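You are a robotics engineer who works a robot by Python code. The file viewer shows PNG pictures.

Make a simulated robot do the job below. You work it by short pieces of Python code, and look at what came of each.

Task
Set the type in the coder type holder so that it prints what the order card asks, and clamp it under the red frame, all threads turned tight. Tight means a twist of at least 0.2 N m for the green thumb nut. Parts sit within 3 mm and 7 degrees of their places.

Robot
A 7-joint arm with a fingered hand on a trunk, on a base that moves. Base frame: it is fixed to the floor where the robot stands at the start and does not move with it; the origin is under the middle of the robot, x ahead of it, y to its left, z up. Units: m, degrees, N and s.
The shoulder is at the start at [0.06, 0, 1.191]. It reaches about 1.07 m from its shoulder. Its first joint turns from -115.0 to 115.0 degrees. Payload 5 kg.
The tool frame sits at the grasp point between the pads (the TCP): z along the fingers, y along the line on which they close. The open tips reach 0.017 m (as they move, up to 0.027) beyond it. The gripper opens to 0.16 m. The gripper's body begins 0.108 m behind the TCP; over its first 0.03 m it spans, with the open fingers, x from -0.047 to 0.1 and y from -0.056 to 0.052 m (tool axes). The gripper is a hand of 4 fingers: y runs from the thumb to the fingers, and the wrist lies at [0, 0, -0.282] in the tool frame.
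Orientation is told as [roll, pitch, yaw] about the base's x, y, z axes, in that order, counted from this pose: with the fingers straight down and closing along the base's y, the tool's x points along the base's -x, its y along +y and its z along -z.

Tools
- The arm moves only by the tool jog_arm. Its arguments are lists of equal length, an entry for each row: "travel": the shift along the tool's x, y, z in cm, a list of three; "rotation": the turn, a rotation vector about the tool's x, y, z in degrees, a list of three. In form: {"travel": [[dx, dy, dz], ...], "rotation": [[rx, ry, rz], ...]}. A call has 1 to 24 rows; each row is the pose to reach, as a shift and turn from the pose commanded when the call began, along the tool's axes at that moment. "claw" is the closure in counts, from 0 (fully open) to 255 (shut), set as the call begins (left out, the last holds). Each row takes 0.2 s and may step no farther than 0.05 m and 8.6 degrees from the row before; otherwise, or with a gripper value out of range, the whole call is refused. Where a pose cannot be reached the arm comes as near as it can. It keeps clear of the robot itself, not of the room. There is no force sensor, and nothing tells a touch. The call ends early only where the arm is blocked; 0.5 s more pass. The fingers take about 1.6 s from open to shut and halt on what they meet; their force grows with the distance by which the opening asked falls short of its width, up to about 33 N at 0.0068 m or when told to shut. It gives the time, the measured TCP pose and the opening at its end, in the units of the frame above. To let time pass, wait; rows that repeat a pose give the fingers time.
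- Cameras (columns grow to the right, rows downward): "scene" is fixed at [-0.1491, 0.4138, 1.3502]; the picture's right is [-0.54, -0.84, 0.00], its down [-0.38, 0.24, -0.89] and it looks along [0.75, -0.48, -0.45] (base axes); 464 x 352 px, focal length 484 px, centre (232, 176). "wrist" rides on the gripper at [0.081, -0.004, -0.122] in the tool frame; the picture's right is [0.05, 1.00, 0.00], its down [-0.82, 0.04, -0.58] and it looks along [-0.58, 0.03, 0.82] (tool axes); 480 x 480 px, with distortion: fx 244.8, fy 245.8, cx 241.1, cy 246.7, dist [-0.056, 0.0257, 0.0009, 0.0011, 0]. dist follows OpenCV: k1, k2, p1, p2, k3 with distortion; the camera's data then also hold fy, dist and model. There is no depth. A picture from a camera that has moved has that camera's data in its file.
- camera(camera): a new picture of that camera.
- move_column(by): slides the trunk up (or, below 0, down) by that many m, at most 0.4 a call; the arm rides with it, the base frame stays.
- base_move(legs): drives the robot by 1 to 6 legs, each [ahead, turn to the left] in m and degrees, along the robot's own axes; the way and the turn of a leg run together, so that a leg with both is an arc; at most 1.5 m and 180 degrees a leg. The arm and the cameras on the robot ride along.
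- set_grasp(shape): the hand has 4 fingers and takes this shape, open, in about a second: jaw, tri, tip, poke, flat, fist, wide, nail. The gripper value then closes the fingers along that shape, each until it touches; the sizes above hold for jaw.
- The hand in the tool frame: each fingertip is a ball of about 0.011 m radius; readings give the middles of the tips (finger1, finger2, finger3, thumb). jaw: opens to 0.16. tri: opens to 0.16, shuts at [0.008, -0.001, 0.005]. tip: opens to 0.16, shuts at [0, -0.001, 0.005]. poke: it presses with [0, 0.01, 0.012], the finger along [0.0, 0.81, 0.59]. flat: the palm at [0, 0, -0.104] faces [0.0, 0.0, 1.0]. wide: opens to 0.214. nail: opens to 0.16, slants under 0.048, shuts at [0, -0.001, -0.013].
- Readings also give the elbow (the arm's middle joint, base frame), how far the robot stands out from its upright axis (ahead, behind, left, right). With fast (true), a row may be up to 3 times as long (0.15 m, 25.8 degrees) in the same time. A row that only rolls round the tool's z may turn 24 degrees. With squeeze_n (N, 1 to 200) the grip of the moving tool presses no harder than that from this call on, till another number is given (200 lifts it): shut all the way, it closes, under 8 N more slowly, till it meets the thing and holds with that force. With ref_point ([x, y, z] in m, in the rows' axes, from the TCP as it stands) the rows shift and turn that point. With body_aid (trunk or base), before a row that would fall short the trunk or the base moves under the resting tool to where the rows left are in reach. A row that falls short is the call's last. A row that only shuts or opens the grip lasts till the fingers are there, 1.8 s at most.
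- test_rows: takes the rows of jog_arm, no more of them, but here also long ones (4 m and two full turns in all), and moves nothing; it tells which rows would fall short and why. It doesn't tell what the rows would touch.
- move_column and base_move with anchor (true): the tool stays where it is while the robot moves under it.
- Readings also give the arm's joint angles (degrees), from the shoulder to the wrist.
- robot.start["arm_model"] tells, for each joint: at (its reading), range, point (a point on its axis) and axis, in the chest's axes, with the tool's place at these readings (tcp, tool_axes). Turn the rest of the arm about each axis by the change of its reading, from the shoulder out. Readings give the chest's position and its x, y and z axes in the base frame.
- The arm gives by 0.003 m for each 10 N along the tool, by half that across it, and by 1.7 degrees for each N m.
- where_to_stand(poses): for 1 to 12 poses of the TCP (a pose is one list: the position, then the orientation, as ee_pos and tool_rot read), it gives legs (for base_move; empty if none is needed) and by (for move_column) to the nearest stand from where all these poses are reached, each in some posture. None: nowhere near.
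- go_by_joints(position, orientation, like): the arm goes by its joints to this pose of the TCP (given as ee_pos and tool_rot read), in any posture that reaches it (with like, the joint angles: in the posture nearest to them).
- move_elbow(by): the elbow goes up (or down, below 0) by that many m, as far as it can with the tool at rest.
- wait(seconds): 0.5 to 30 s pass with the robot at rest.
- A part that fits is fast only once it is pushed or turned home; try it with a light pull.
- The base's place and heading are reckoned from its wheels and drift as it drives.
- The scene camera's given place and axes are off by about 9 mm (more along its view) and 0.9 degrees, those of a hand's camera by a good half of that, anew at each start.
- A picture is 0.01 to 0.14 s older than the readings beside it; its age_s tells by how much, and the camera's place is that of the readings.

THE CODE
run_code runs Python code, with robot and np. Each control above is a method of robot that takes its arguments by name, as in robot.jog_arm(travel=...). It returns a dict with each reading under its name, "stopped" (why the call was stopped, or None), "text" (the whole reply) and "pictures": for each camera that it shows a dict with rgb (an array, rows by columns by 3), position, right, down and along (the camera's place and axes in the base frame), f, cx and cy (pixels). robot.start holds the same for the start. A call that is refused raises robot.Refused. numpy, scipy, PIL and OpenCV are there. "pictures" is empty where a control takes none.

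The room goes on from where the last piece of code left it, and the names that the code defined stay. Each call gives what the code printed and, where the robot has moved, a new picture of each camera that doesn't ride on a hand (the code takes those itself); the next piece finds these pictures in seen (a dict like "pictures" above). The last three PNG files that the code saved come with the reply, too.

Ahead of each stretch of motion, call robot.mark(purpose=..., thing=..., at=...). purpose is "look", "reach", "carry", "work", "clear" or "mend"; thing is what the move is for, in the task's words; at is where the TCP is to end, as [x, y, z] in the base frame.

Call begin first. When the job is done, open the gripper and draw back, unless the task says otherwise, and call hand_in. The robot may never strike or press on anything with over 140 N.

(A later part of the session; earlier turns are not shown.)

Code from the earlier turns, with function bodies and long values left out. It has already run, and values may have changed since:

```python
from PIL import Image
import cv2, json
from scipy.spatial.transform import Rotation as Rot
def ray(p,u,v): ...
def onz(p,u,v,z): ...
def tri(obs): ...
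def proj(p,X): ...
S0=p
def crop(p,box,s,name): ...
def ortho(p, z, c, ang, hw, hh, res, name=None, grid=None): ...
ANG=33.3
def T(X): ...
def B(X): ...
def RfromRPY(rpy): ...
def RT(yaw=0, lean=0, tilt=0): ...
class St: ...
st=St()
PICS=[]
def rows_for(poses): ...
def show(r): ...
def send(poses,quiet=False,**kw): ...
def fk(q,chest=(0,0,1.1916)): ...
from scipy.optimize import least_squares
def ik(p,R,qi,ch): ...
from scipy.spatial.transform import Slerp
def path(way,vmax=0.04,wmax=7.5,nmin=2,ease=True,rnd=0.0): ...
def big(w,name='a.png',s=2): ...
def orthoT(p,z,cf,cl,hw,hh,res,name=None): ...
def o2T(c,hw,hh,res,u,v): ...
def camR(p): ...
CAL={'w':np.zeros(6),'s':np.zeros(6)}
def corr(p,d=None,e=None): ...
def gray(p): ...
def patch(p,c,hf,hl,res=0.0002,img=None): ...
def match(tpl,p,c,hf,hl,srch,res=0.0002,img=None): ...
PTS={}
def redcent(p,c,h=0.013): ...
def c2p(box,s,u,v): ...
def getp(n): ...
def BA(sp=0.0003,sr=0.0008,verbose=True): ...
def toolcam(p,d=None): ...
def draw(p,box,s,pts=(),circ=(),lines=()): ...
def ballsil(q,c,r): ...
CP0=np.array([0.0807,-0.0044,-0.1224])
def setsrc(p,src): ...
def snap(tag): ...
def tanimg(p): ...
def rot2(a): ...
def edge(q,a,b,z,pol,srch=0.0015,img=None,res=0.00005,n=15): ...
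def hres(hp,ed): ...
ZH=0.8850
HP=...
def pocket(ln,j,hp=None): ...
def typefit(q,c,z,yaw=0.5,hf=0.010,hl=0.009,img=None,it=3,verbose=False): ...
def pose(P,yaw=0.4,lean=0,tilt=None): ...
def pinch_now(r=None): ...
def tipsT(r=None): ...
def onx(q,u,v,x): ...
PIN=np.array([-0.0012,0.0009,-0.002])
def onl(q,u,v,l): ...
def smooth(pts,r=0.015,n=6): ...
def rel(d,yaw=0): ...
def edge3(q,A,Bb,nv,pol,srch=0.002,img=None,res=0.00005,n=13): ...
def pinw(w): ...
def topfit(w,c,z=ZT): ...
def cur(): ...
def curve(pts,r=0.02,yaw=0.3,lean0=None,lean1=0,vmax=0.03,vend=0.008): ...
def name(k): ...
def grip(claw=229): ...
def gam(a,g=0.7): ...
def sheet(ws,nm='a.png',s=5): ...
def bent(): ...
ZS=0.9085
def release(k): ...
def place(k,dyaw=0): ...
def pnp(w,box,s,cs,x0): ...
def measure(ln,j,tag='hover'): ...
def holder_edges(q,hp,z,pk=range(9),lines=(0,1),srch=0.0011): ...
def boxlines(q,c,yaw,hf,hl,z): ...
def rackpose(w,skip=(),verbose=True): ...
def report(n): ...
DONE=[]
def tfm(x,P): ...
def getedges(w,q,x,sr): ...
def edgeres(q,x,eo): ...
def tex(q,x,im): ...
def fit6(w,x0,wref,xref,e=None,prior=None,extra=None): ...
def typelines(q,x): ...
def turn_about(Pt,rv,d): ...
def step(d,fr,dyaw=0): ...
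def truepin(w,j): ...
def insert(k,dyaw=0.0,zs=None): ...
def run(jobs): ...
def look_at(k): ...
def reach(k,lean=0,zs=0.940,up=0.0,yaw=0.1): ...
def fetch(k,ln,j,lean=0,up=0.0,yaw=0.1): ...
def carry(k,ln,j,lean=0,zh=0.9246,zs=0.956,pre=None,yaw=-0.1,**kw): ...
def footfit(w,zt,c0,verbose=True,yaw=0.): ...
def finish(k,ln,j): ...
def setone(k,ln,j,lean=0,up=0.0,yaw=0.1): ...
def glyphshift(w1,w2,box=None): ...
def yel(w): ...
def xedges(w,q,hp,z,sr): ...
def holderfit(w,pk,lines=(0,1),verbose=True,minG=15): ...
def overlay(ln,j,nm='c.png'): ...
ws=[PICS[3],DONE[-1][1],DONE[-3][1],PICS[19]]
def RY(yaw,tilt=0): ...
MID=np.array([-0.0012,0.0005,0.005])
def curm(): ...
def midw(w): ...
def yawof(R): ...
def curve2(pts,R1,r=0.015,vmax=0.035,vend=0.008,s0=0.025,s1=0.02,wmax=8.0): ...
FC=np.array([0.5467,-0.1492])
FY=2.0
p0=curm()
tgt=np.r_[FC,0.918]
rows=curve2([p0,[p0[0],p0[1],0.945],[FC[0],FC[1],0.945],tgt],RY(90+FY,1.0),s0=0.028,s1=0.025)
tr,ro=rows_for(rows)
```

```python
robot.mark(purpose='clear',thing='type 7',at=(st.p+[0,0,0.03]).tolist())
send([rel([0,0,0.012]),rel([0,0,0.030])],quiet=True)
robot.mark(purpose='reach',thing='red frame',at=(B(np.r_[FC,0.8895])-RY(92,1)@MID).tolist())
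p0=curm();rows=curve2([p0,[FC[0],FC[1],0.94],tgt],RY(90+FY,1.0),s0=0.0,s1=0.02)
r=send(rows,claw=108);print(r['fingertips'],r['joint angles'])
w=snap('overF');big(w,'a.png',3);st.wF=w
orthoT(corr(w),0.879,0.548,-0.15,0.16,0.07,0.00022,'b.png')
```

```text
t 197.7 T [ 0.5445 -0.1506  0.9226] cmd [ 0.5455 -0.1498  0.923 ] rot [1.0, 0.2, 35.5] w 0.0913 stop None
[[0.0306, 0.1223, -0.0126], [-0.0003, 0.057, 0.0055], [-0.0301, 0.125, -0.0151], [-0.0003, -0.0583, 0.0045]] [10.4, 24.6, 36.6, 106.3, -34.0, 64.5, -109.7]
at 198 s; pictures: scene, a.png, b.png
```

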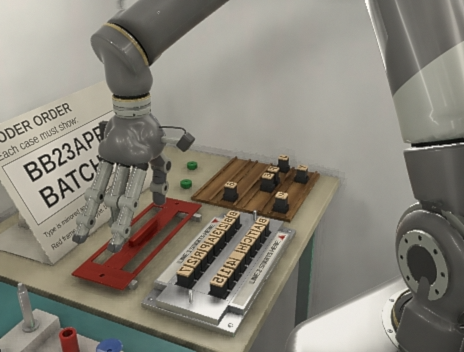

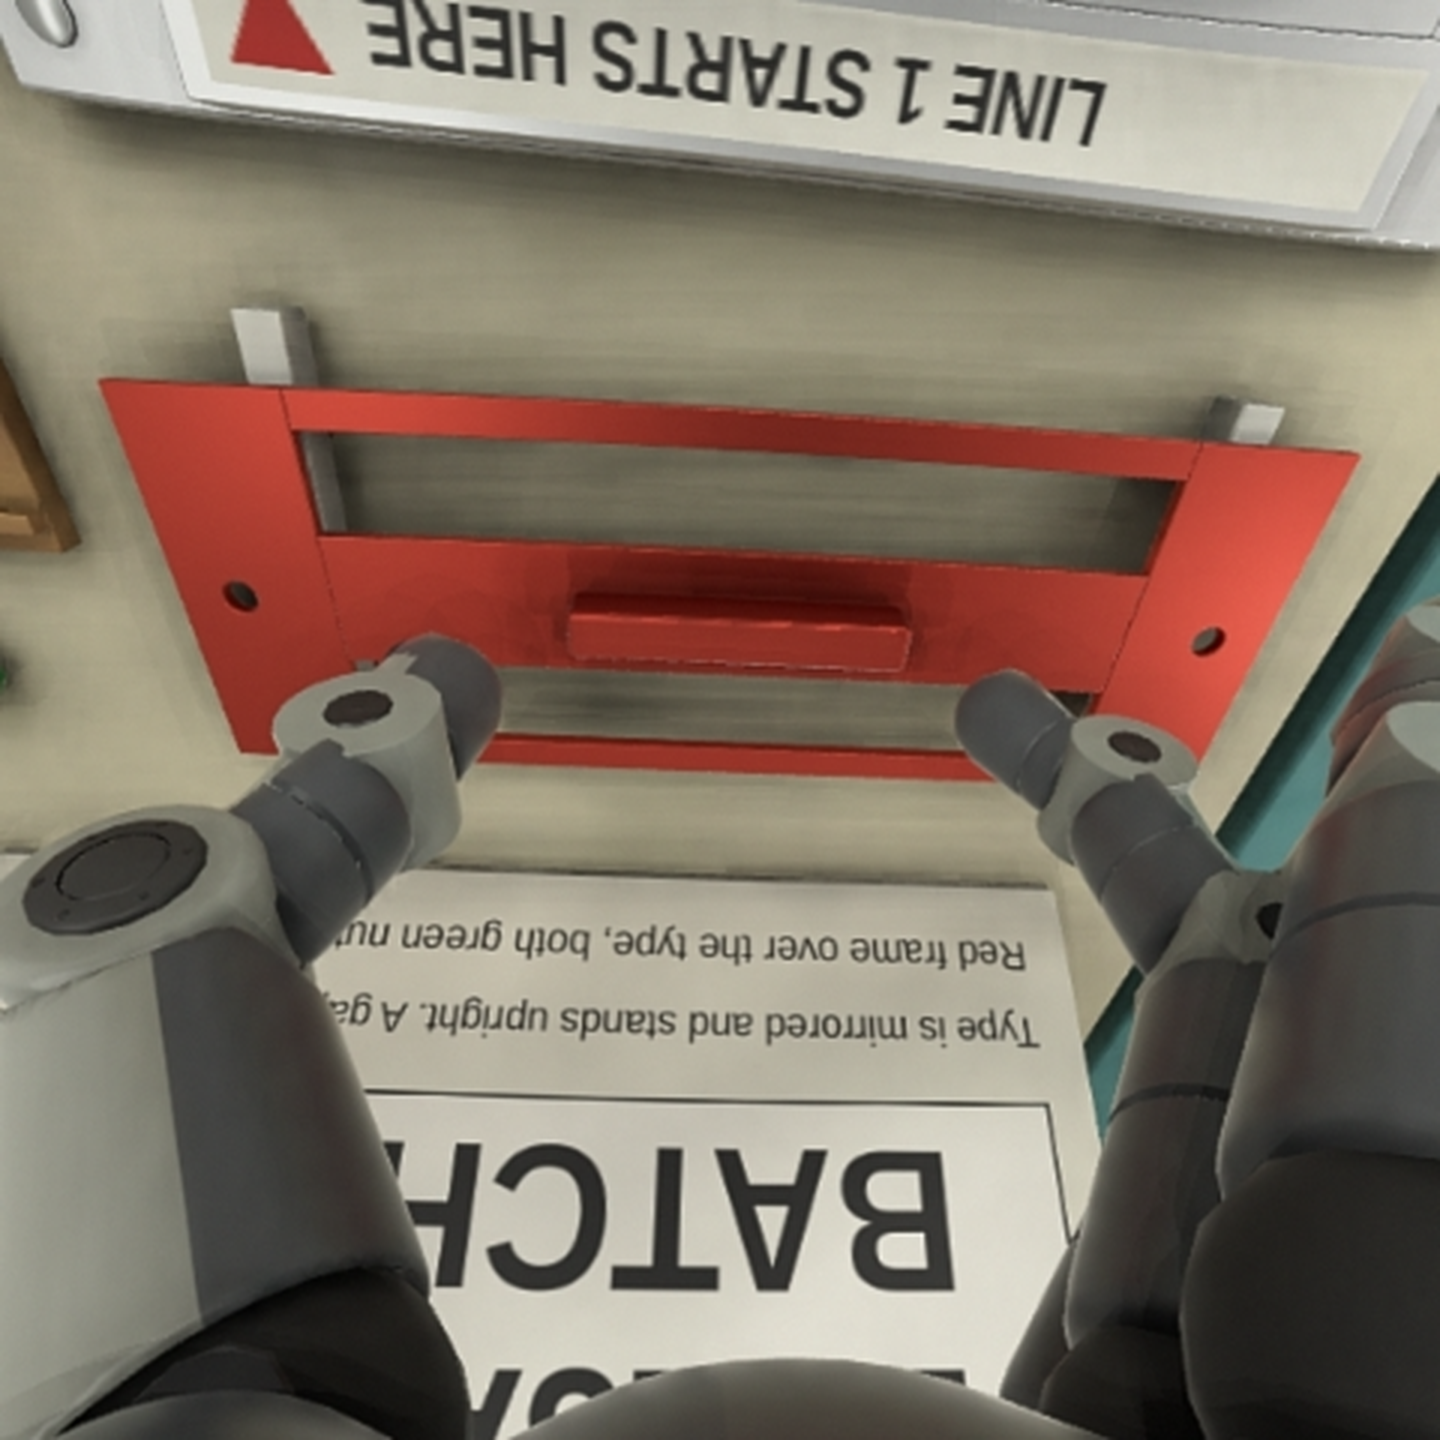

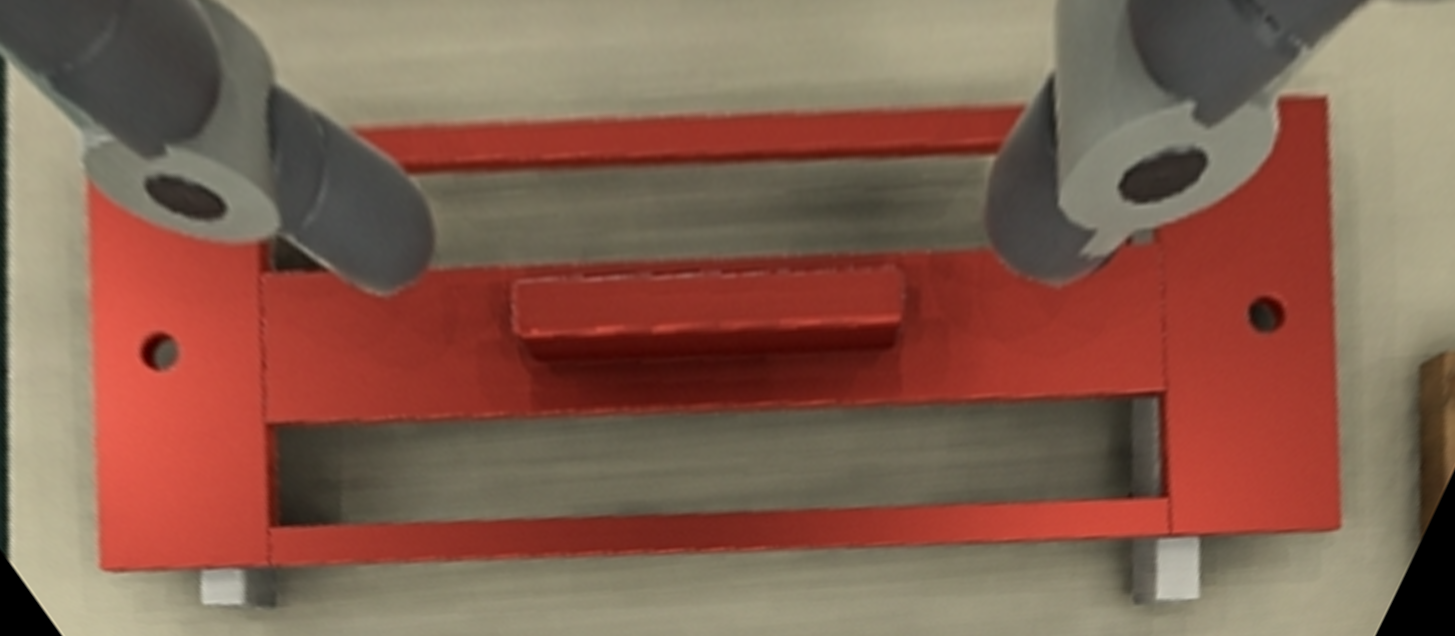

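```python
DEL=np.array([0.0010,-0.0015,0]);CP0=CP0+DEL
for p in PICS: setsrc(p,'ee')
SH=np.array([-0.0015,0.0010,0])
for k in PTS: PTS[k]=PTS[k]+SH
HP[:2]+=SH[:2];PIN=PIN+DEL;MID=np.array([-0.0002,-0.0008,0.005])
CAL['s']=CAL['s'].copy();CAL['s'][:3]+=camR(S0).T@B(SH)
def redness(w): a=w['rgb'].astype(np.float32);return a[...,0]-a[...,1]
def green(w): return w['rgb'][...,1].astype(np.float32)
# frame model, own axes: a across (f), b along (l)
FM=dict(W=0.0475,wo=0.0395,wi=0.0165,Lh=0.136,Lw=0.099,hole=0.1217)
def fr_edges():
    E=[]
    for b in (-0.115,-0.075,-0.035,0.005,0.045,0.085,0.115): E.append(('W',0,-FM['W'],b,0.012,+1))
    for b in (-0.075,-0.035,0.005,0.045,0.075):
        E.append(('wo',0,-FM['wo'],b,0.012,-1));E.append(('wi',0,-FM['wi'],b,0.012,+1))
    for a in (-0.035,-0.015): E.append(('Lh',1,-FM['Lh'],a,0.008,+1));E.append(('Lh',1,FM['Lh'],a,0.008,-1))
    return E
def framefit(w,x0,names=None,prior=None,verbose=True):
    q=corr(w);x=np.array(x0,float);im=redness(w);E=[e for e in fr_edges() if names is None or e[0] in names]
    def seg(e,x):
        nm,ax,c,m,h,pol=e;return tfm(x,np.array([[c,m-h,0],[c,m+h,0]] if ax==0 else [[m-h,c,0],[m+h,c,0]]))
    for sr in (0.004,0.0015,0.001):
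        O=[]
        for e in E:
            A,Bb=seg(e,x);N=Rot.from_rotvec(np.radians(x[3:])).apply(np.eye(3)[e[1]]);s,g=edge3(q,A,Bb,N,e[5],sr,im)
            if g>8: O.append((e,proj(q,B((A+Bb)/2+s*N))[0],s,g))
        def f(y):
            r=[]
            for e,uv,_,_ in O:
                p=proj(q,B(seg(e,y)));t=p[1]-p[0];t/=np.linalg.norm(t);r.append((t[0]*(uv-p[0])[1]-t[1]*(uv-p[0])[0])/0.3)
            return np.r_[r,prior(y)]
        s_=least_squares(f,x,x_scale=[1e-3]*3+[1]*3,loss='soft_l1');x=s_.x
    if verbose: print('frame',x.round(4),[(e[0],round(s*1000,1)) for e,uv,s,g in O])
    return x
w=st.wF
xf=framefit(w,[0.5455,-0.1485,0.879,0,0,2],prior=lambda y:np.r_[y[3:5]/0.1,(y[2]-0.879)/0.0005])
print('mid',midw(w),curm())
q=corr(w)
for n,uv in [('hbL',(578,594)),('hbR',(900,606)),('htnL',(566,617)),('htnR',(911,631)),('htfL',(573,660)),('htfR',(905,673))]:
    o,d=ray(q,*c2p((0,0),3,*uv));o=T(o);d=T(d);print(n,[ (rot2(-xf[5])@((o+d*(z-o[2])/d[2])[:2]-xf[:2])).round(4) for z in (0.879,0.891,0.893)])
crop(w,(170,180,320,240),9,'a.png')
s=robot.camera(camera='scene')['pictures']['scene'];crop(s,(95,195,185,270),12,'b.png')
```

```text
frame [ 0.5432 -0.1486  0.8797  0.0004  0.0245  1.9468] [('W', np.float64(0.0)), ('W', np.float64(-0.0)), ('W', np.float64(-0.1)), ('W', np.float64(-0.2)), ('W', np.float64(-0.1)), ('W', np.float64(-0.0)), ('W', np.float64(0.1)), ('wo', np.float64(0.3)), ('wi', np.float64(-0.1)), ('wo', np.float64(0.3)), ('wi', np.float64(-0.3)), ('wo', np.float64(0.3)), ('wi', np.float64(-0.6)), ('wo', np.float64(0.3)), ('wi', np.float64(-0.4)), ('wo', np.float64(0.4)), ('wi', np.float64(-0.2)), ('Lh', np.float64(-0.1)), ('Lh', np.float64(0.0)), ('Lh', np.float64(-0.1)), ('Lh', np.float64(0.1))]
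mid [ 0.5447 -0.1513  0.9176] [ 0.5457 -0.1505  0.918 ]
hbL [array([-0.0036, -0.0389]), array([-0.009 , -0.0368]), array([-0.0099, -0.0364])]
hbR [array([-0.0045,  0.0397]), array([-0.0098,  0.0361]), array([-0.0107,  0.0355])]
htnL [array([ 0.0026, -0.0421]), array([-0.0032, -0.0398]), array([-0.0042, -0.0394])]
htnR [array([0.0021, 0.0438]), array([-0.0037,  0.0399]), array([-0.0047,  0.0392])]
htfL [array([ 0.0145, -0.0411]), array([ 0.0078, -0.0388]), array([ 0.0067, -0.0385])]
htfR [array([0.0141, 0.0446]), array([0.0074, 0.0407]), array([0.0063, 0.04  ])]
at 198 s; pictures: a.png, b.png
```

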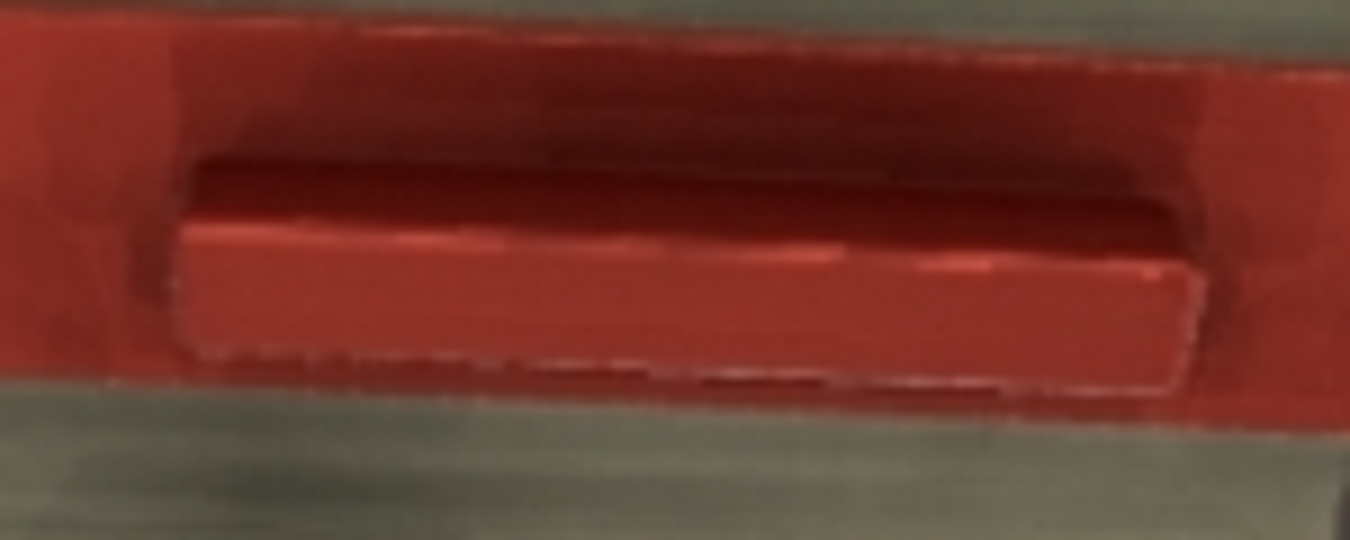

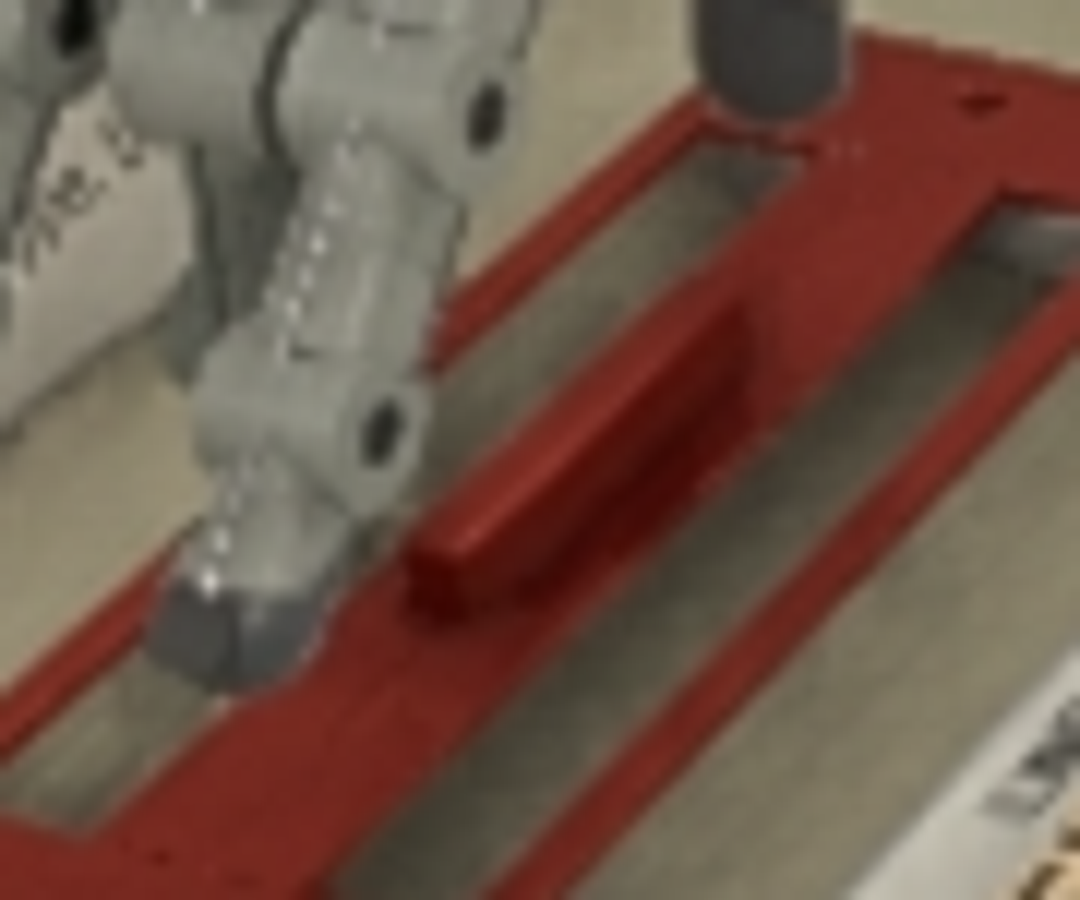

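```python
def mv(d,fr,yaw=0,**kw):
    """shift the middle of the tips by d (table axes); sideways part comes first"""
    R=Rot.from_euler('z',yaw,degrees=True).as_matrix()@st.R;c=curm()
    return send([(B(c+[d[0],d[1],d[2]*x])-R@MID,R) for x in fr],**kw)
r=mv([-0.0014,0.0026,-0.0275],[0.3,0.65,0.9,1])
w=snap('atF');st.wF2=w;m=midw(w)
xf=framefit(w,[m[0],m[1],m[2]-0.0105,0,0,2],prior=lambda y:np.r_[y[3:5]/0.1]);print('mid',m,'mid - frame',((m-xf[:3])*1000).round(1),r['fingertips'],r['tool_rot'])
big(w,'a.png',3)
```

```text
t 199.0 T [ 0.5431 -0.1464  0.8949] cmd [ 0.5441 -0.1472  0.8955] rot [1.0, 0.2, 35.5] w 0.0913 stop None
frame [ 0.5448 -0.1478  0.8795  0.0017  0.0302  2.0292] [('W', np.float64(-0.0)), ('W', np.float64(0.0)), ('W', np.float64(-0.1)), ('W', np.float64(-0.2)), ('W', np.float64(-0.2)), ('W', np.float64(-0.1)), ('W', np.float64(0.2)), ('wo', np.float64(0.4)), ('wi', np.float64(-0.6)), ('wo', np.float64(0.4)), ('wi', np.float64(-0.8)), ('wo', np.float64(0.5)), ('wi', np.float64(-0.9)), ('wo', np.float64(0.5)), ('wi', np.float64(-0.8)), ('wo', np.float64(0.5)), ('wi', np.float64(-0.5)), ('Lh', np.float64(-0.1)), ('Lh', np.float64(0.0)), ('Lh', np.float64(-0.2)), ('Lh', np.float64(0.0))]
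mid [ 0.5433 -0.1471  0.8899] mid - frame [-1.5  0.7 10.4] [[0.0306, 0.1223, -0.0126], [-0.0003, 0.057, 0.0055], [-0.0301, 0.125, -0.0151], [-0.0003, -0.0583, 0.0045]] [1.0, 0.2, 35.5]
at 199 s; pictures: scene, a.png
```

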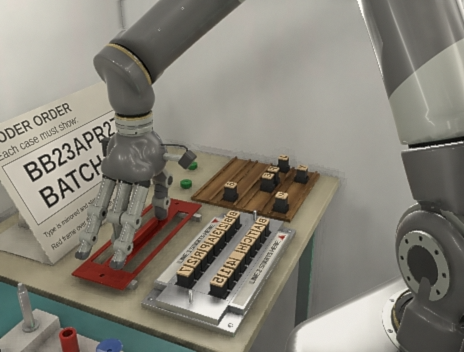

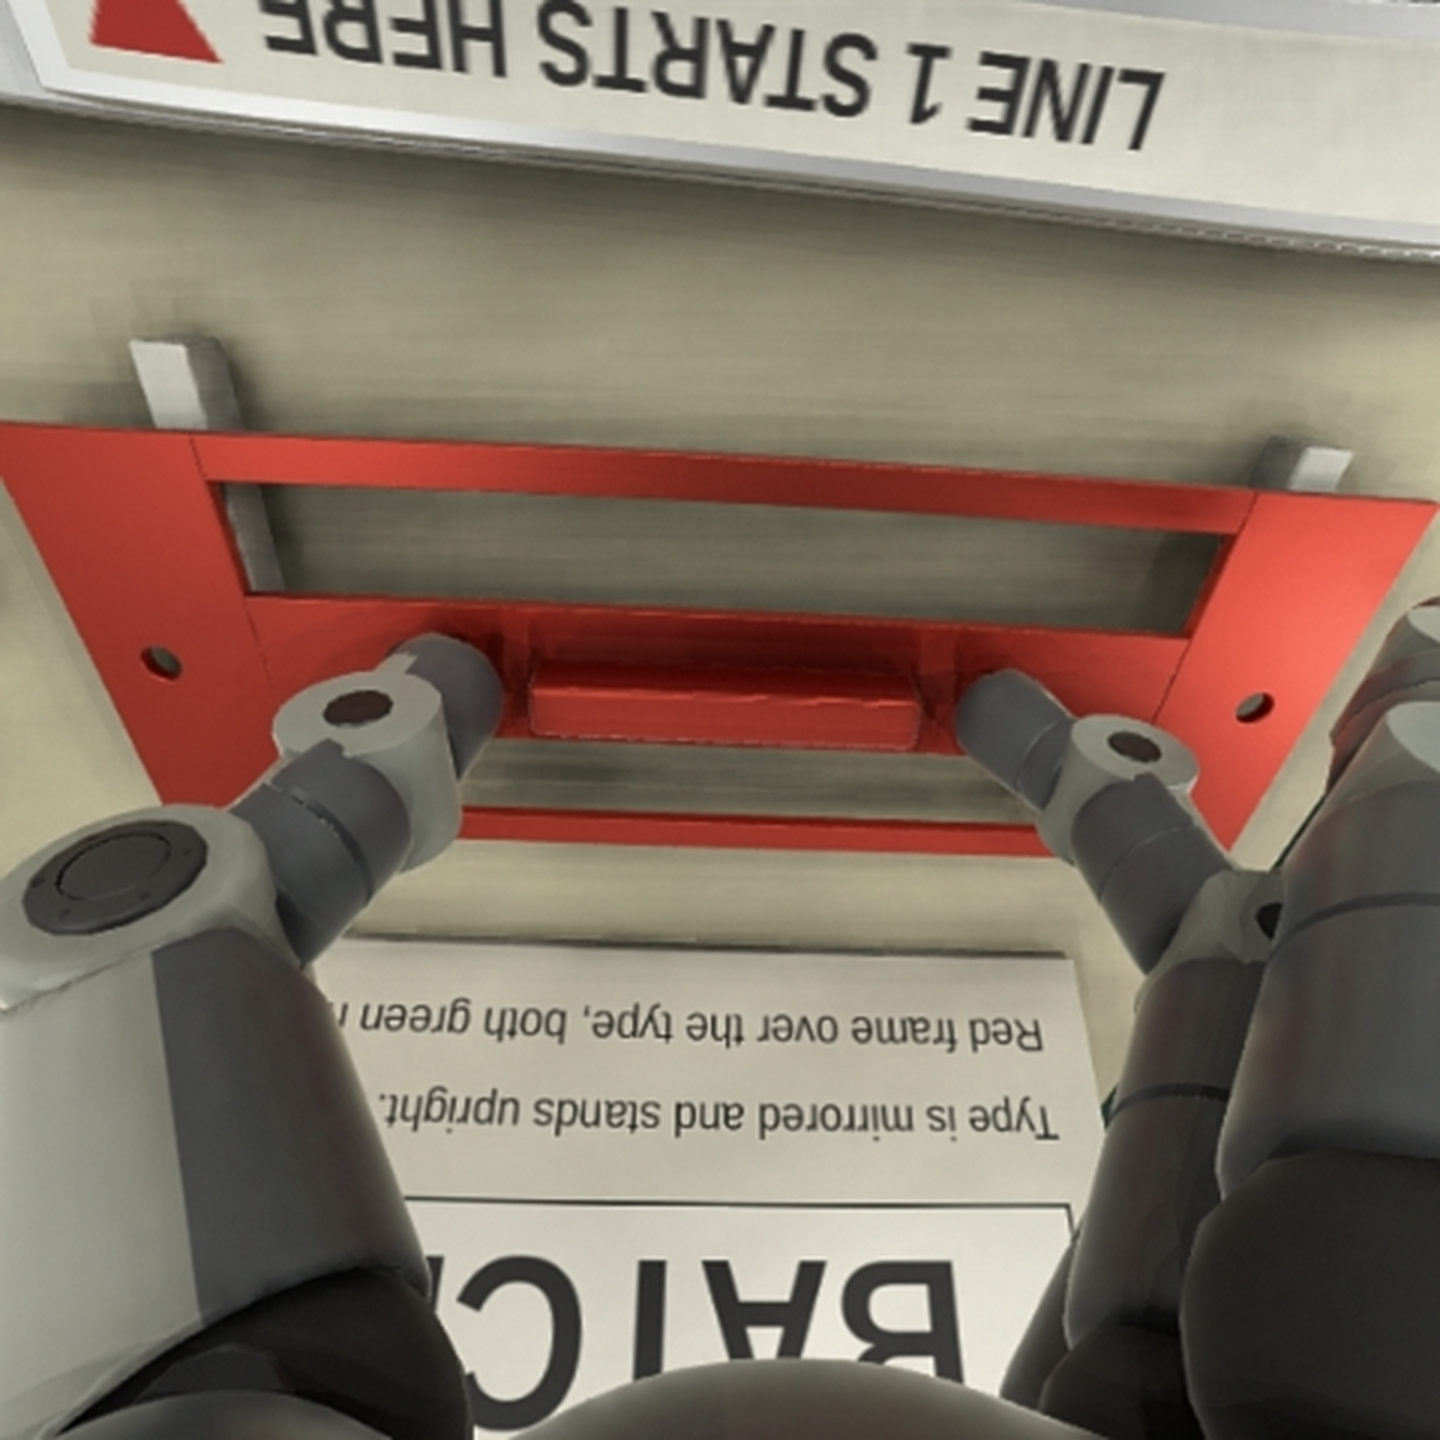

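```python
r=mv([0.0012,-0.0005,-0.0012],[1])
w=snap('atF');m=midw(w);xf=framefit(w,[m[0],m[1],m[2]-0.0095,0,0,2],prior=lambda y:np.r_[y[3:5]/0.1],verbose=False);print('mid - frame',((m-xf[:3])*1000).round(1))
if np.abs((m-xf[:3])[:2]).max()<0.0013:
    r=send([(st.p,st.R)],claw=145,squeeze_n=22);print(r['fingertips'])
    w=snap('gripF');st.gF=w;m=midw(w);xg=framefit(w,[m[0],m[1],m[2]-0.0095,0,0,2],prior=lambda y:np.r_[y[3:5]/0.5],verbose=False);print(xg,'mid - frame',((m-xg[:3])*1000).round(1))
big(w,'a.png',3)
```

```text
t 199.6 T [ 0.5451 -0.1477  0.8933] cmd [ 0.5453 -0.1477  0.8943] rot [1.0, 0.2, 35.5] w 0.0913 stop None
mid - frame [ 0.  -0.7  9.9]
t 200.7 T [ 0.5451 -0.1479  0.8932] cmd [ 0.5453 -0.1477  0.8943] rot [0.7, 0.0, 35.4] w 0.0731 stop None
[[0.0302, 0.1079, -0.0021], [0.0004, 0.0474, 0.0063], [-0.0303, 0.1068, -0.0011], [-0.0001, -0.0485, 0.0036]]
[ 0.5452 -0.1483  0.8773 -0.0617  1.5821  1.9329] mid - frame [ 0.1 -0.3 10.8]
at 201 s; pictures: scene, a.png
```

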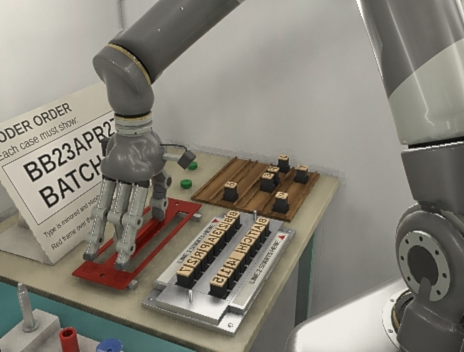

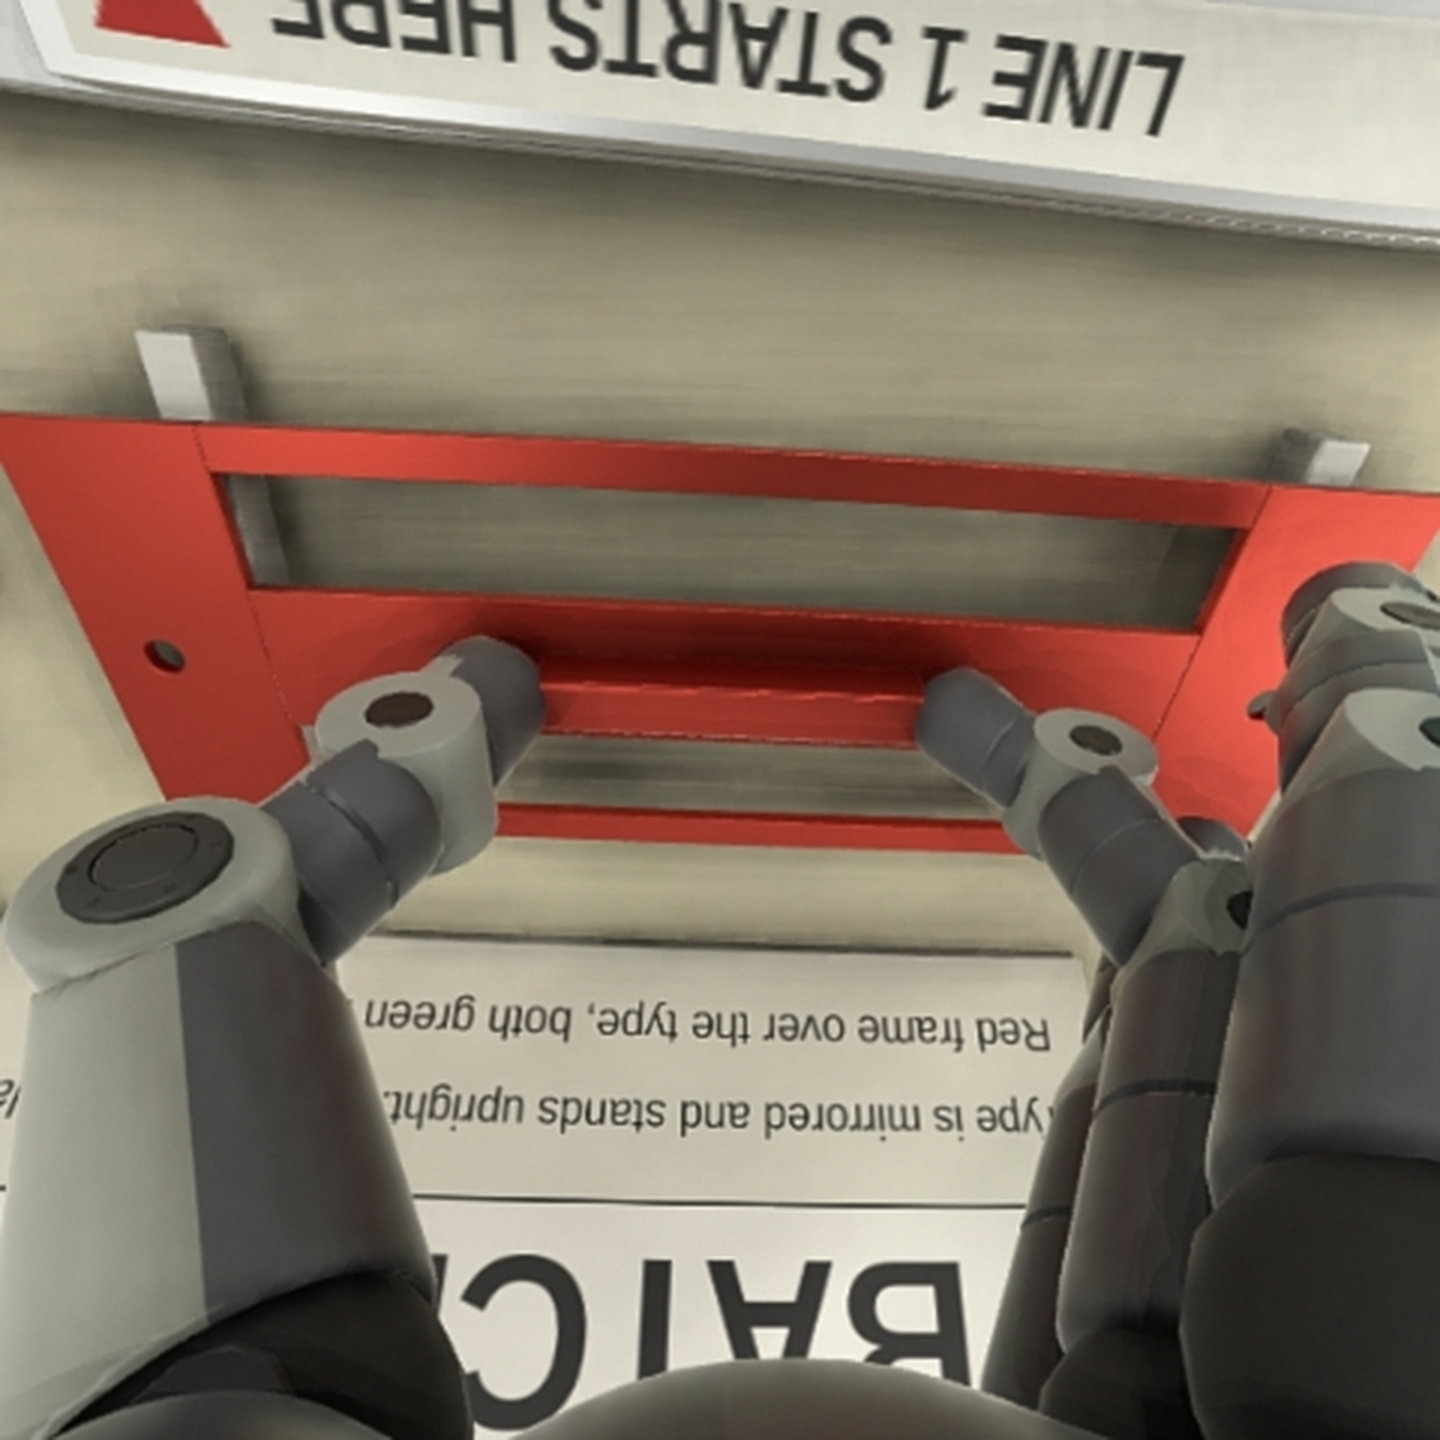

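```python
print(bent())
for l in st.log:
    r=l[2];t=np.array(r['fingertips']);print(r['clock'],r['gripper_width'],t[0,1:],t[2,1:],t[1,1:],t[3,1:]) if r['clock']<62 or r['clock']>190 else None
```

```text
[[ 0.0307  0.1088 -0.0018]
 [ 0.0008  0.0471  0.0061]
 [-0.0292  0.1069 -0.0008]
 [ 0.0007 -0.0497  0.0044]]
5.5 0.1601 [ 0.1242 -0.0138] [ 0.1243 -0.0138] [0.0906 0.0057] [-0.093   0.0043]
7.1 0.0779 [ 0.1242 -0.0138] [ 0.1243 -0.0138] [0.0395 0.0056] [-0.0582  0.0048]
8.9 0.0276 [ 0.1219 -0.013 ] [ 0.1223 -0.013 ] [0.0244 0.0061] [-0.0261  0.0041]
10.2 0.0276 [ 0.1219 -0.013 ] [ 0.1223 -0.013 ] [0.0244 0.0061] [-0.0261  0.0041]
11.5 0.0188 [ 0.1133 -0.0052] [ 0.1118 -0.0052] [0.0176 0.0049] [-0.0201  0.0032]
14.3 0.0188 [0.0945 0.0051] [0.0935 0.0038] [0.0176 0.0049] [-0.0201  0.0032]
15.1 0.0188 [0.0945 0.0051] [0.0935 0.0038] [0.0176 0.0049] [-0.0201  0.0032]
16.1 0.0188 [0.0945 0.0051] [0.0935 0.0038] [0.0176 0.0049] [-0.0201  0.0032]
17.4 0.0281 [ 0.1194 -0.01  ] [ 0.1171 -0.0079] [0.0233 0.0061] [-0.0248  0.0042]
19.9 0.028 [ 0.1254 -0.0151] [ 0.1218 -0.0113] [0.0238 0.0057] [-0.0268  0.0041]
21.2 0.0197 [ 0.1103 -0.0031] [0.1044 0.0014] [0.0182 0.0049] [-0.0203  0.0024]
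24.1 0.0197 [0.1002 0.0027] [0.1053 0.0008] [0.0182 0.0049] [-0.0203  0.0024]
25.2 0.0198 [0.1002 0.0027] [0.1053 0.0008] [0.0182 0.0049] [-0.0203  0.0024]
26.5 0.0255 [ 0.1197 -0.0112] [ 0.1171 -0.0078] [0.024  0.0062] [-0.0247  0.0035]
29.6 0.0262 [ 0.1182 -0.0081] [ 0.1243 -0.0149] [0.0236 0.0062] [-0.0259  0.0034]
33.1 0.0164 [ 0.1145 -0.0055] [ 0.1128 -0.0064] [0.0196 0.0062] [-0.0219  0.0041]
34.6 0.0171 [ 0.1123 -0.004 ] [ 0.1112 -0.0035] [0.0187 0.0063] [-0.0219  0.0041]
35.9 0.0253 [ 0.1215 -0.0126] [ 0.1212 -0.0128] [0.0237 0.0066] [-0.026   0.0044]
38.9 0.0253 [ 0.1224 -0.0121] [ 0.1237 -0.0149] [0.0237 0.0066] [-0.026   0.0044]
39.4 0.0253 [ 0.1224 -0.0121] [ 0.1237 -0.0149] [0.0237 0.0066] [-0.026   0.0044]
43.3 0.0198 [0.1058 0.0002] [0.0939 0.0037] [0.0173 0.0052] [-0.0207  0.0036]
44.8 0.0198 [0.1058 0.0002] [0.0939 0.0037] [0.0173 0.0052] [-0.0207  0.0036]
46.1 0.0254 [ 0.1135 -0.0047] [ 0.1182 -0.0092] [0.0228 0.0057] [-0.026   0.0046]
48.8 0.0279 [ 0.1241 -0.0152] [ 0.1249 -0.0152] [0.0242 0.0067] [-0.026   0.0046]
52.3 0.0167 [0.095  0.0039] [0.0954 0.0038] [0.0178 0.0055] [-0.0208  0.0043]
53.8 0.0183 [0.0979 0.004 ] [0.0979 0.0029] [0.0166 0.0049] [-0.0208  0.0043]
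54.9 0.0159 [0.0979 0.004 ] [0.0963 0.003 ] [0.0185 0.0062] [-0.0201  0.004 ]
55.8 0.0162 [ 0.1122 -0.0056] [ 0.1121 -0.0057] [0.0185 0.0062] [-0.0207  0.0043]
56.7 0.0167 [ 0.1168 -0.0092] [ 0.1194 -0.0089] [0.0189 0.0057] [-0.0207  0.0043]
57.6 0.0165 [ 0.1066 -0.0021] [ 0.1099 -0.0028] [0.0183 0.0064] [-0.0202  0.0043]
59.1 0.0255 [ 0.1207 -0.0105] [ 0.1236 -0.0144] [0.0245 0.0073] [-0.0265  0.0049]
61.9 0.0255 [ 0.1247 -0.0146] [ 0.1218 -0.0135] [0.0245 0.0073] [-0.0265  0.0049]
190.3 0.0187 [0.1018 0.0021] [0.095  0.0043] [0.0173 0.0048] [-0.0199  0.0035]
191.4 0.0187 [0.1018 0.0021] [0.095  0.0043] [0.0173 0.0048] [-0.0199  0.0035]
192.3 0.0187 [0.1018 0.0021] [0.095  0.0043] [0.0173 0.0048] [-0.0199  0.0035]
193.6 0.0274 [ 0.1178 -0.0089] [ 0.1188 -0.0101] [0.0236 0.0055] [-0.0251  0.0044]
194.5 0.0269 [ 0.1223 -0.0126] [ 0.125  -0.0151] [0.0245 0.0069] [-0.0262  0.0044]
197.7 0.0913 [ 0.1223 -0.0126] [ 0.125  -0.0151] [0.057  0.0055] [-0.0583  0.0045]
199.0 0.0913 [ 0.1223 -0.0126] [ 0.125  -0.0151] [0.057  0.0055] [-0.0583  0.0045]
199.6 0.0913 [ 0.1223 -0.0126] [ 0.125  -0.0151] [0.057  0.0055] [-0.0583  0.0045]
200.7 0.0731 [ 0.1079 -0.0021] [ 0.1068 -0.0011] [0.0474 0.0063] [-0.0485  0.0036]
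at 201 s; pictures: scene
```

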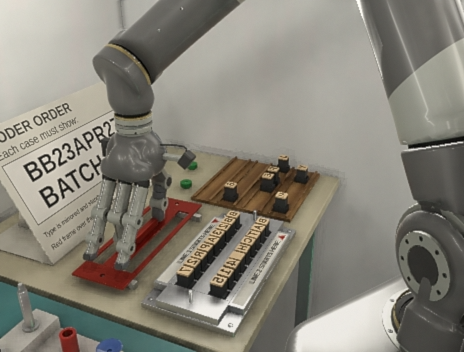

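```python
HC=HP[:2].copy();print(HC)
robot.mark(purpose='carry',thing='red frame',at=(B(np.r_[HC,0.898])-RY(90.3,1)@MID).tolist())
p0=curm();tgt=np.r_[HC,0.9285]
rows=curve2([p0,[p0[0],p0[1],0.945],[HC[0],HC[1],0.945],tgt],RY(90.3,1.0),r=0.012,vmax=0.022,vend=0.006,s0=0.03,s1=0.02)
r=send(rows);print(len(rows),r['fingertips'],r['joint angles'])
w=snap('hoverF');st.hF=w;big(w,'a.png',3)
s=robot.camera(camera='scene')['pictures']['scene'];crop(s,(130,190,310,345),6,'b.png')
```

```text
[ 0.3814 -0.1461]
t 203.7 T [ 0.3801 -0.1462  0.933 ] cmd [ 0.3812 -0.1454  0.9335] rot [1.1, -0.1, 33.5] w 0.0732 stop None
13 [[0.0297, 0.1014, 0.0015], [0.0001, 0.0476, 0.0062], [-0.0303, 0.1068, -0.0011], [-0.0001, -0.0485, 0.0036]] [23.7, -1.4, 36.9, 133.2, -12.4, 56.4, -127.1]
at 204 s; pictures: scene, a.png, b.png
```

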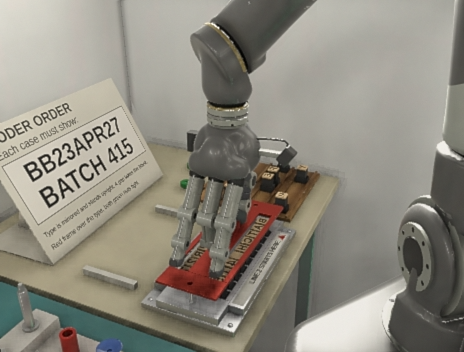

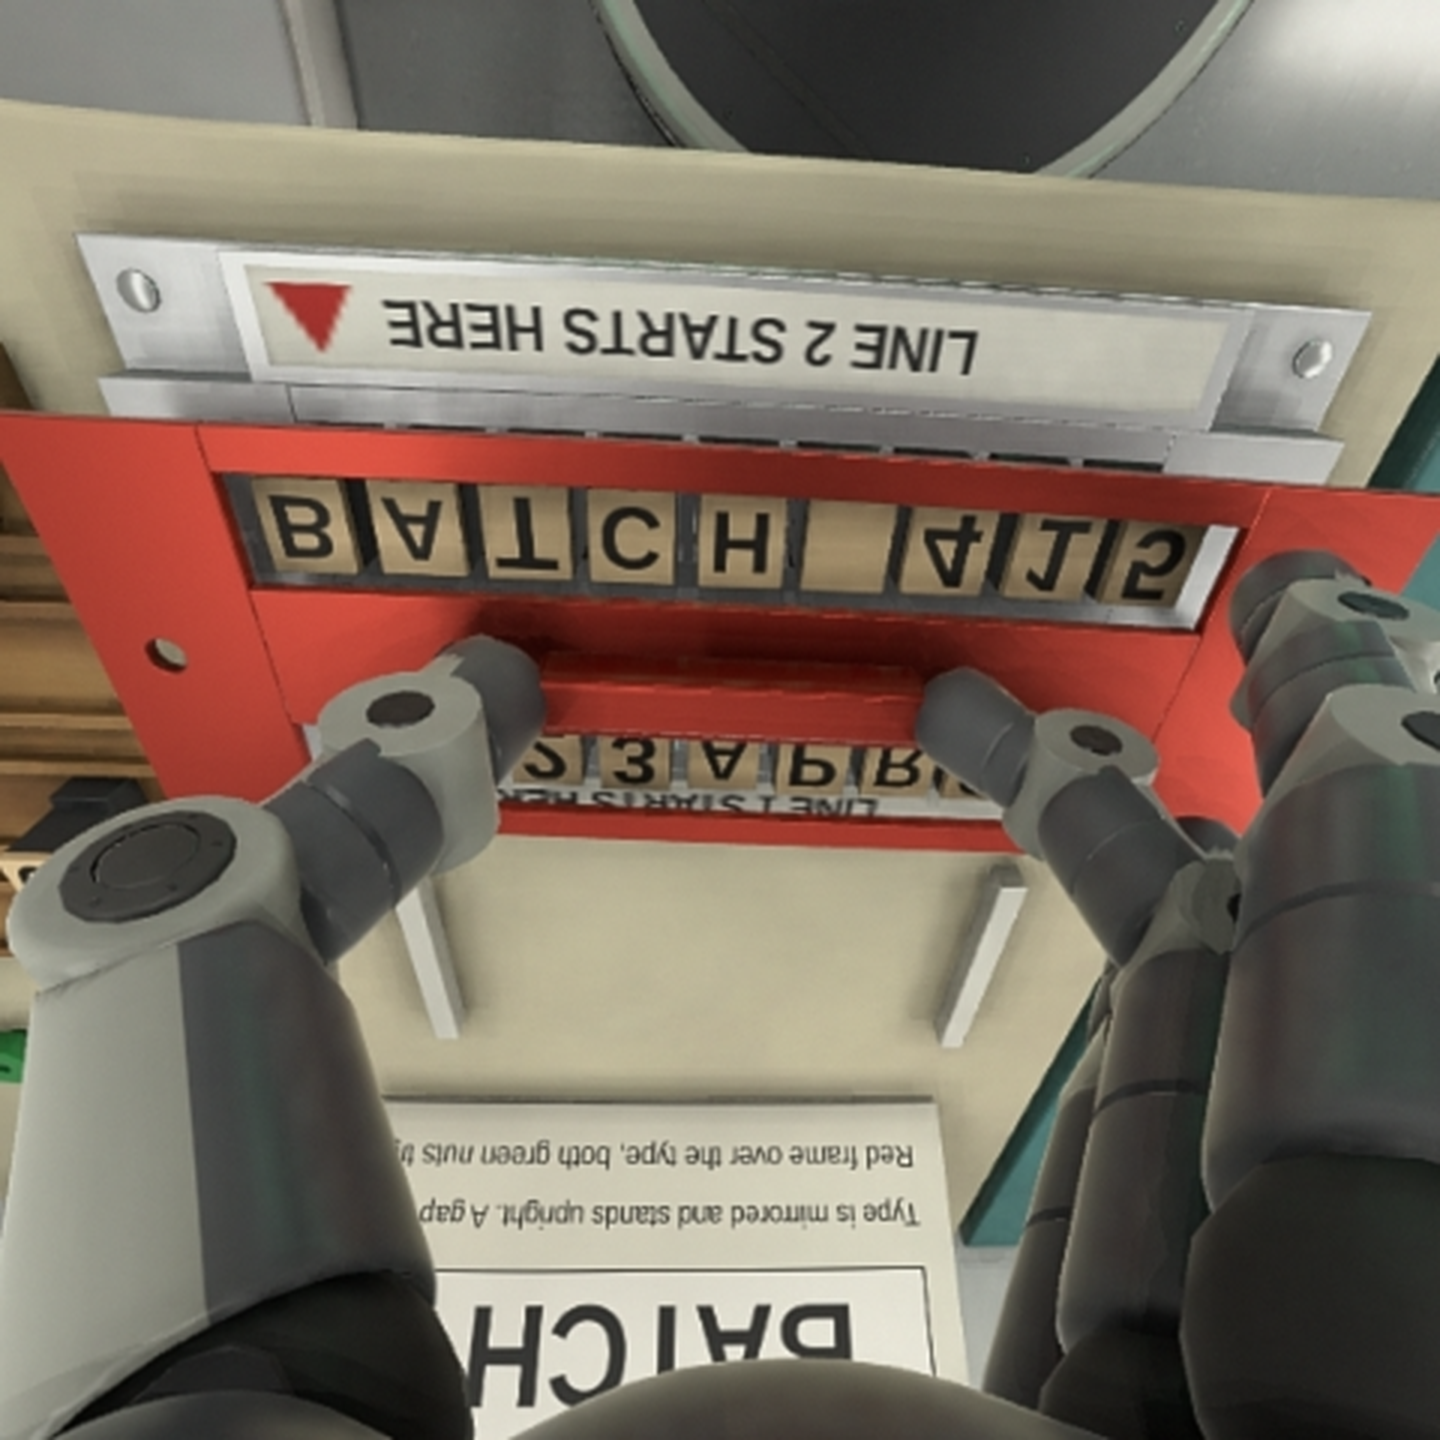

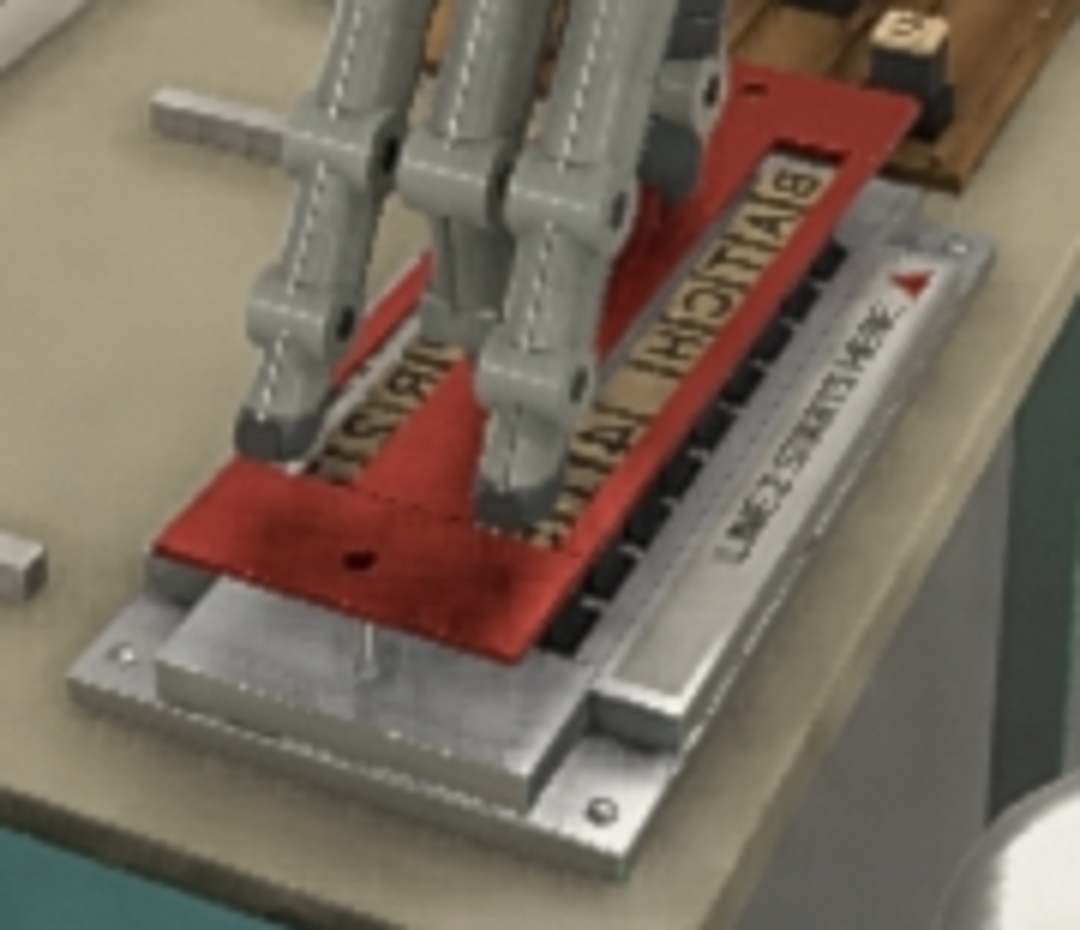

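```python
def fr_edges():
    E=[]
    for b in (-0.115,-0.075,-0.035,0.005,0.045,0.085,0.115): E.append(('W',0,-FM['W'],b,0.012,+1))
    for b in (-0.075,-0.035,0.005,0.045,0.075): E.append(('wo',0,-FM['wo'],b,0.012,-1))
    for a in (-0.035,-0.015,0.005): E.append(('Lh',1,-FM['Lh'],a,0.008,+1))
    E.append(('Lh',1,FM['Lh'],-0.041,0.004,-1))
    for b in (-0.03,0.0,0.03): E.append(('Wf',0,FM['W'],b,0.012,-1))
    for b in (-0.03,0.0,0.03): E.append(('wof',0,FM['wo']-FM['d'],b,0.012,+1))
    return E
FM['wo']=0.0391;FM['d']=0.0022
pr=lambda y:np.r_[y[3:5]/0.05]
for ww in (st.wF2,PICS[-3],st.gF):
    m=midw(ww);x=framefit(ww,[m[0],m[1],m[2]-0.01,0,0,2],names=('W','wo','Lh','Wf'),prior=lambda y:np.r_[y[3:5]/2.0]);print(ww['tag'],((m-x[:3])*1000).round(1))
w=st.hF;m=midw(w);xh=framefit(w,[m[0],m[1],m[2]-0.01,0,0,0.3],names=('W','wo','Lh','Wf'),prior=lambda y:np.r_[y[3:5]/2.0]);print(((m-xh[:3])*1000).round(1))
q=corr(w)
ims=[ortho(q,z,B([HC[0]-0.03,HC[1],0]),ANG+HP[2],0.15,0.05,0.0002) for z in (ZH,ZS,xh[2])]
for im in ims:
    for f_ in (-0.0497,-0.02784-0.0098,-0.02784+0.0098): cv2.line(im,(0,int(round((0.05-0.03-f_)/0.0002-.5))),(40,int(round((0.05-0.03-f_)/0.0002-.5))),(0,255,255),1)
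    cv2.line(im,(750,0),(750,30),(0,255,255),1)
Image.fromarray(np.vstack(ims)).save('a.png')
```

```text
frame [ 0.5448 -0.1477  0.8797  0.0224 -0.2781  2.032 ] [('W', np.float64(0.0)), ('W', np.float64(0.1)), ('W', np.float64(-0.1)), ('W', np.float64(-0.3)), ('W', np.float64(-0.2)), ('W', np.float64(-0.1)), ('W', np.float64(0.2)), ('wo', np.float64(0.0)), ('wo', np.float64(-0.0)), ('wo', np.float64(0.0)), ('wo', np.float64(0.0)), ('wo', np.float64(0.1)), ('Lh', np.float64(-0.1)), ('Lh', np.float64(-0.1)), ('Lh', np.float64(0.1)), ('Lh', np.float64(-0.0)), ('Wf', np.float64(0.0)), ('Wf', np.float64(-0.0)), ('Wf', np.float64(-0.0))]
atF [-1.5  0.6 10.2]
frame [ 0.5453 -0.148   0.8785  0.1471 -0.308   2.0376] [('W', np.float64(-0.0)), ('W', np.float64(0.1)), ('W', np.float64(-0.1)), ('W', np.float64(-0.2)), ('W', np.float64(-0.2)), ('W', np.float64(-0.1)), ('W', np.float64(0.2)), ('wo', np.float64(0.0)), ('wo', np.float64(-0.0)), ('wo', np.float64(0.0)), ('wo', np.float64(0.0)), ('wo', np.float64(0.1)), ('Lh', np.float64(-0.1)), ('Lh', np.float64(-0.1)), ('Lh', np.float64(0.0)), ('Lh', np.float64(-0.0)), ('Wf', np.float64(0.0)), ('Wf', np.float64(-0.0)), ('Wf', np.float64(-0.1))]
atF [-0.  -0.4  9.8]
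frame [ 0.5453 -0.1485  0.8785  0.1396 -0.4779  1.9706] [('W', np.float64(-0.0)), ('W', np.float64(0.1)), ('W', np.float64(-0.1)), ('W', np.float64(-0.3)), ('W', np.float64(-0.2)), ('W', np.float64(-0.1)), ('W', np.float64(0.2)), ('wo', np.float64(0.0)), ('wo', np.float64(-0.0)), ('wo', np.float64(-0.0)), ('wo', np.float64(0.0)), ('wo', np.float64(0.1)), ('Lh', np.float64(-0.1)), ('Lh', np.float64(-0.1)), ('Lh', np.float64(0.0)), ('Lh', np.float64(-0.0)), ('Wf', np.float64(0.0)), ('Wf', np.float64(0.0)), ('Wf', np.float64(-0.1))]
gripF [ 0.  -0.1  9.7]
frame [ 0.3803 -0.1465  0.9181  0.5408 -0.2992  0.041 ] [('W', np.float64(0.0)), ('W', np.float64(0.1)), ('W', np.float64(-0.0)), ('W', np.float64(-0.2)), ('W', np.float64(-0.1)), ('W', np.float64(-0.0)), ('W', np.float64(0.1)), ('wo', np.float64(0.0)), ('wo', np.float64(-0.0)), ('wo', np.float64(-0.0)), ('wo', np.float64(-0.0)), ('wo', np.float64(0.0)), ('Lh', np.float64(-0.0)), ('Lh', np.float64(-0.1)), ('Lh', np.float64(-0.0)), ('Lh', np.float64(-0.0)), ('Wf', np.float64(-0.1)), ('Wf', np.float64(0.0)), ('Wf', np.float64(-0.1))]
[ 0.  -0.4  9.9]
at 204 s; pictures: a.png
```

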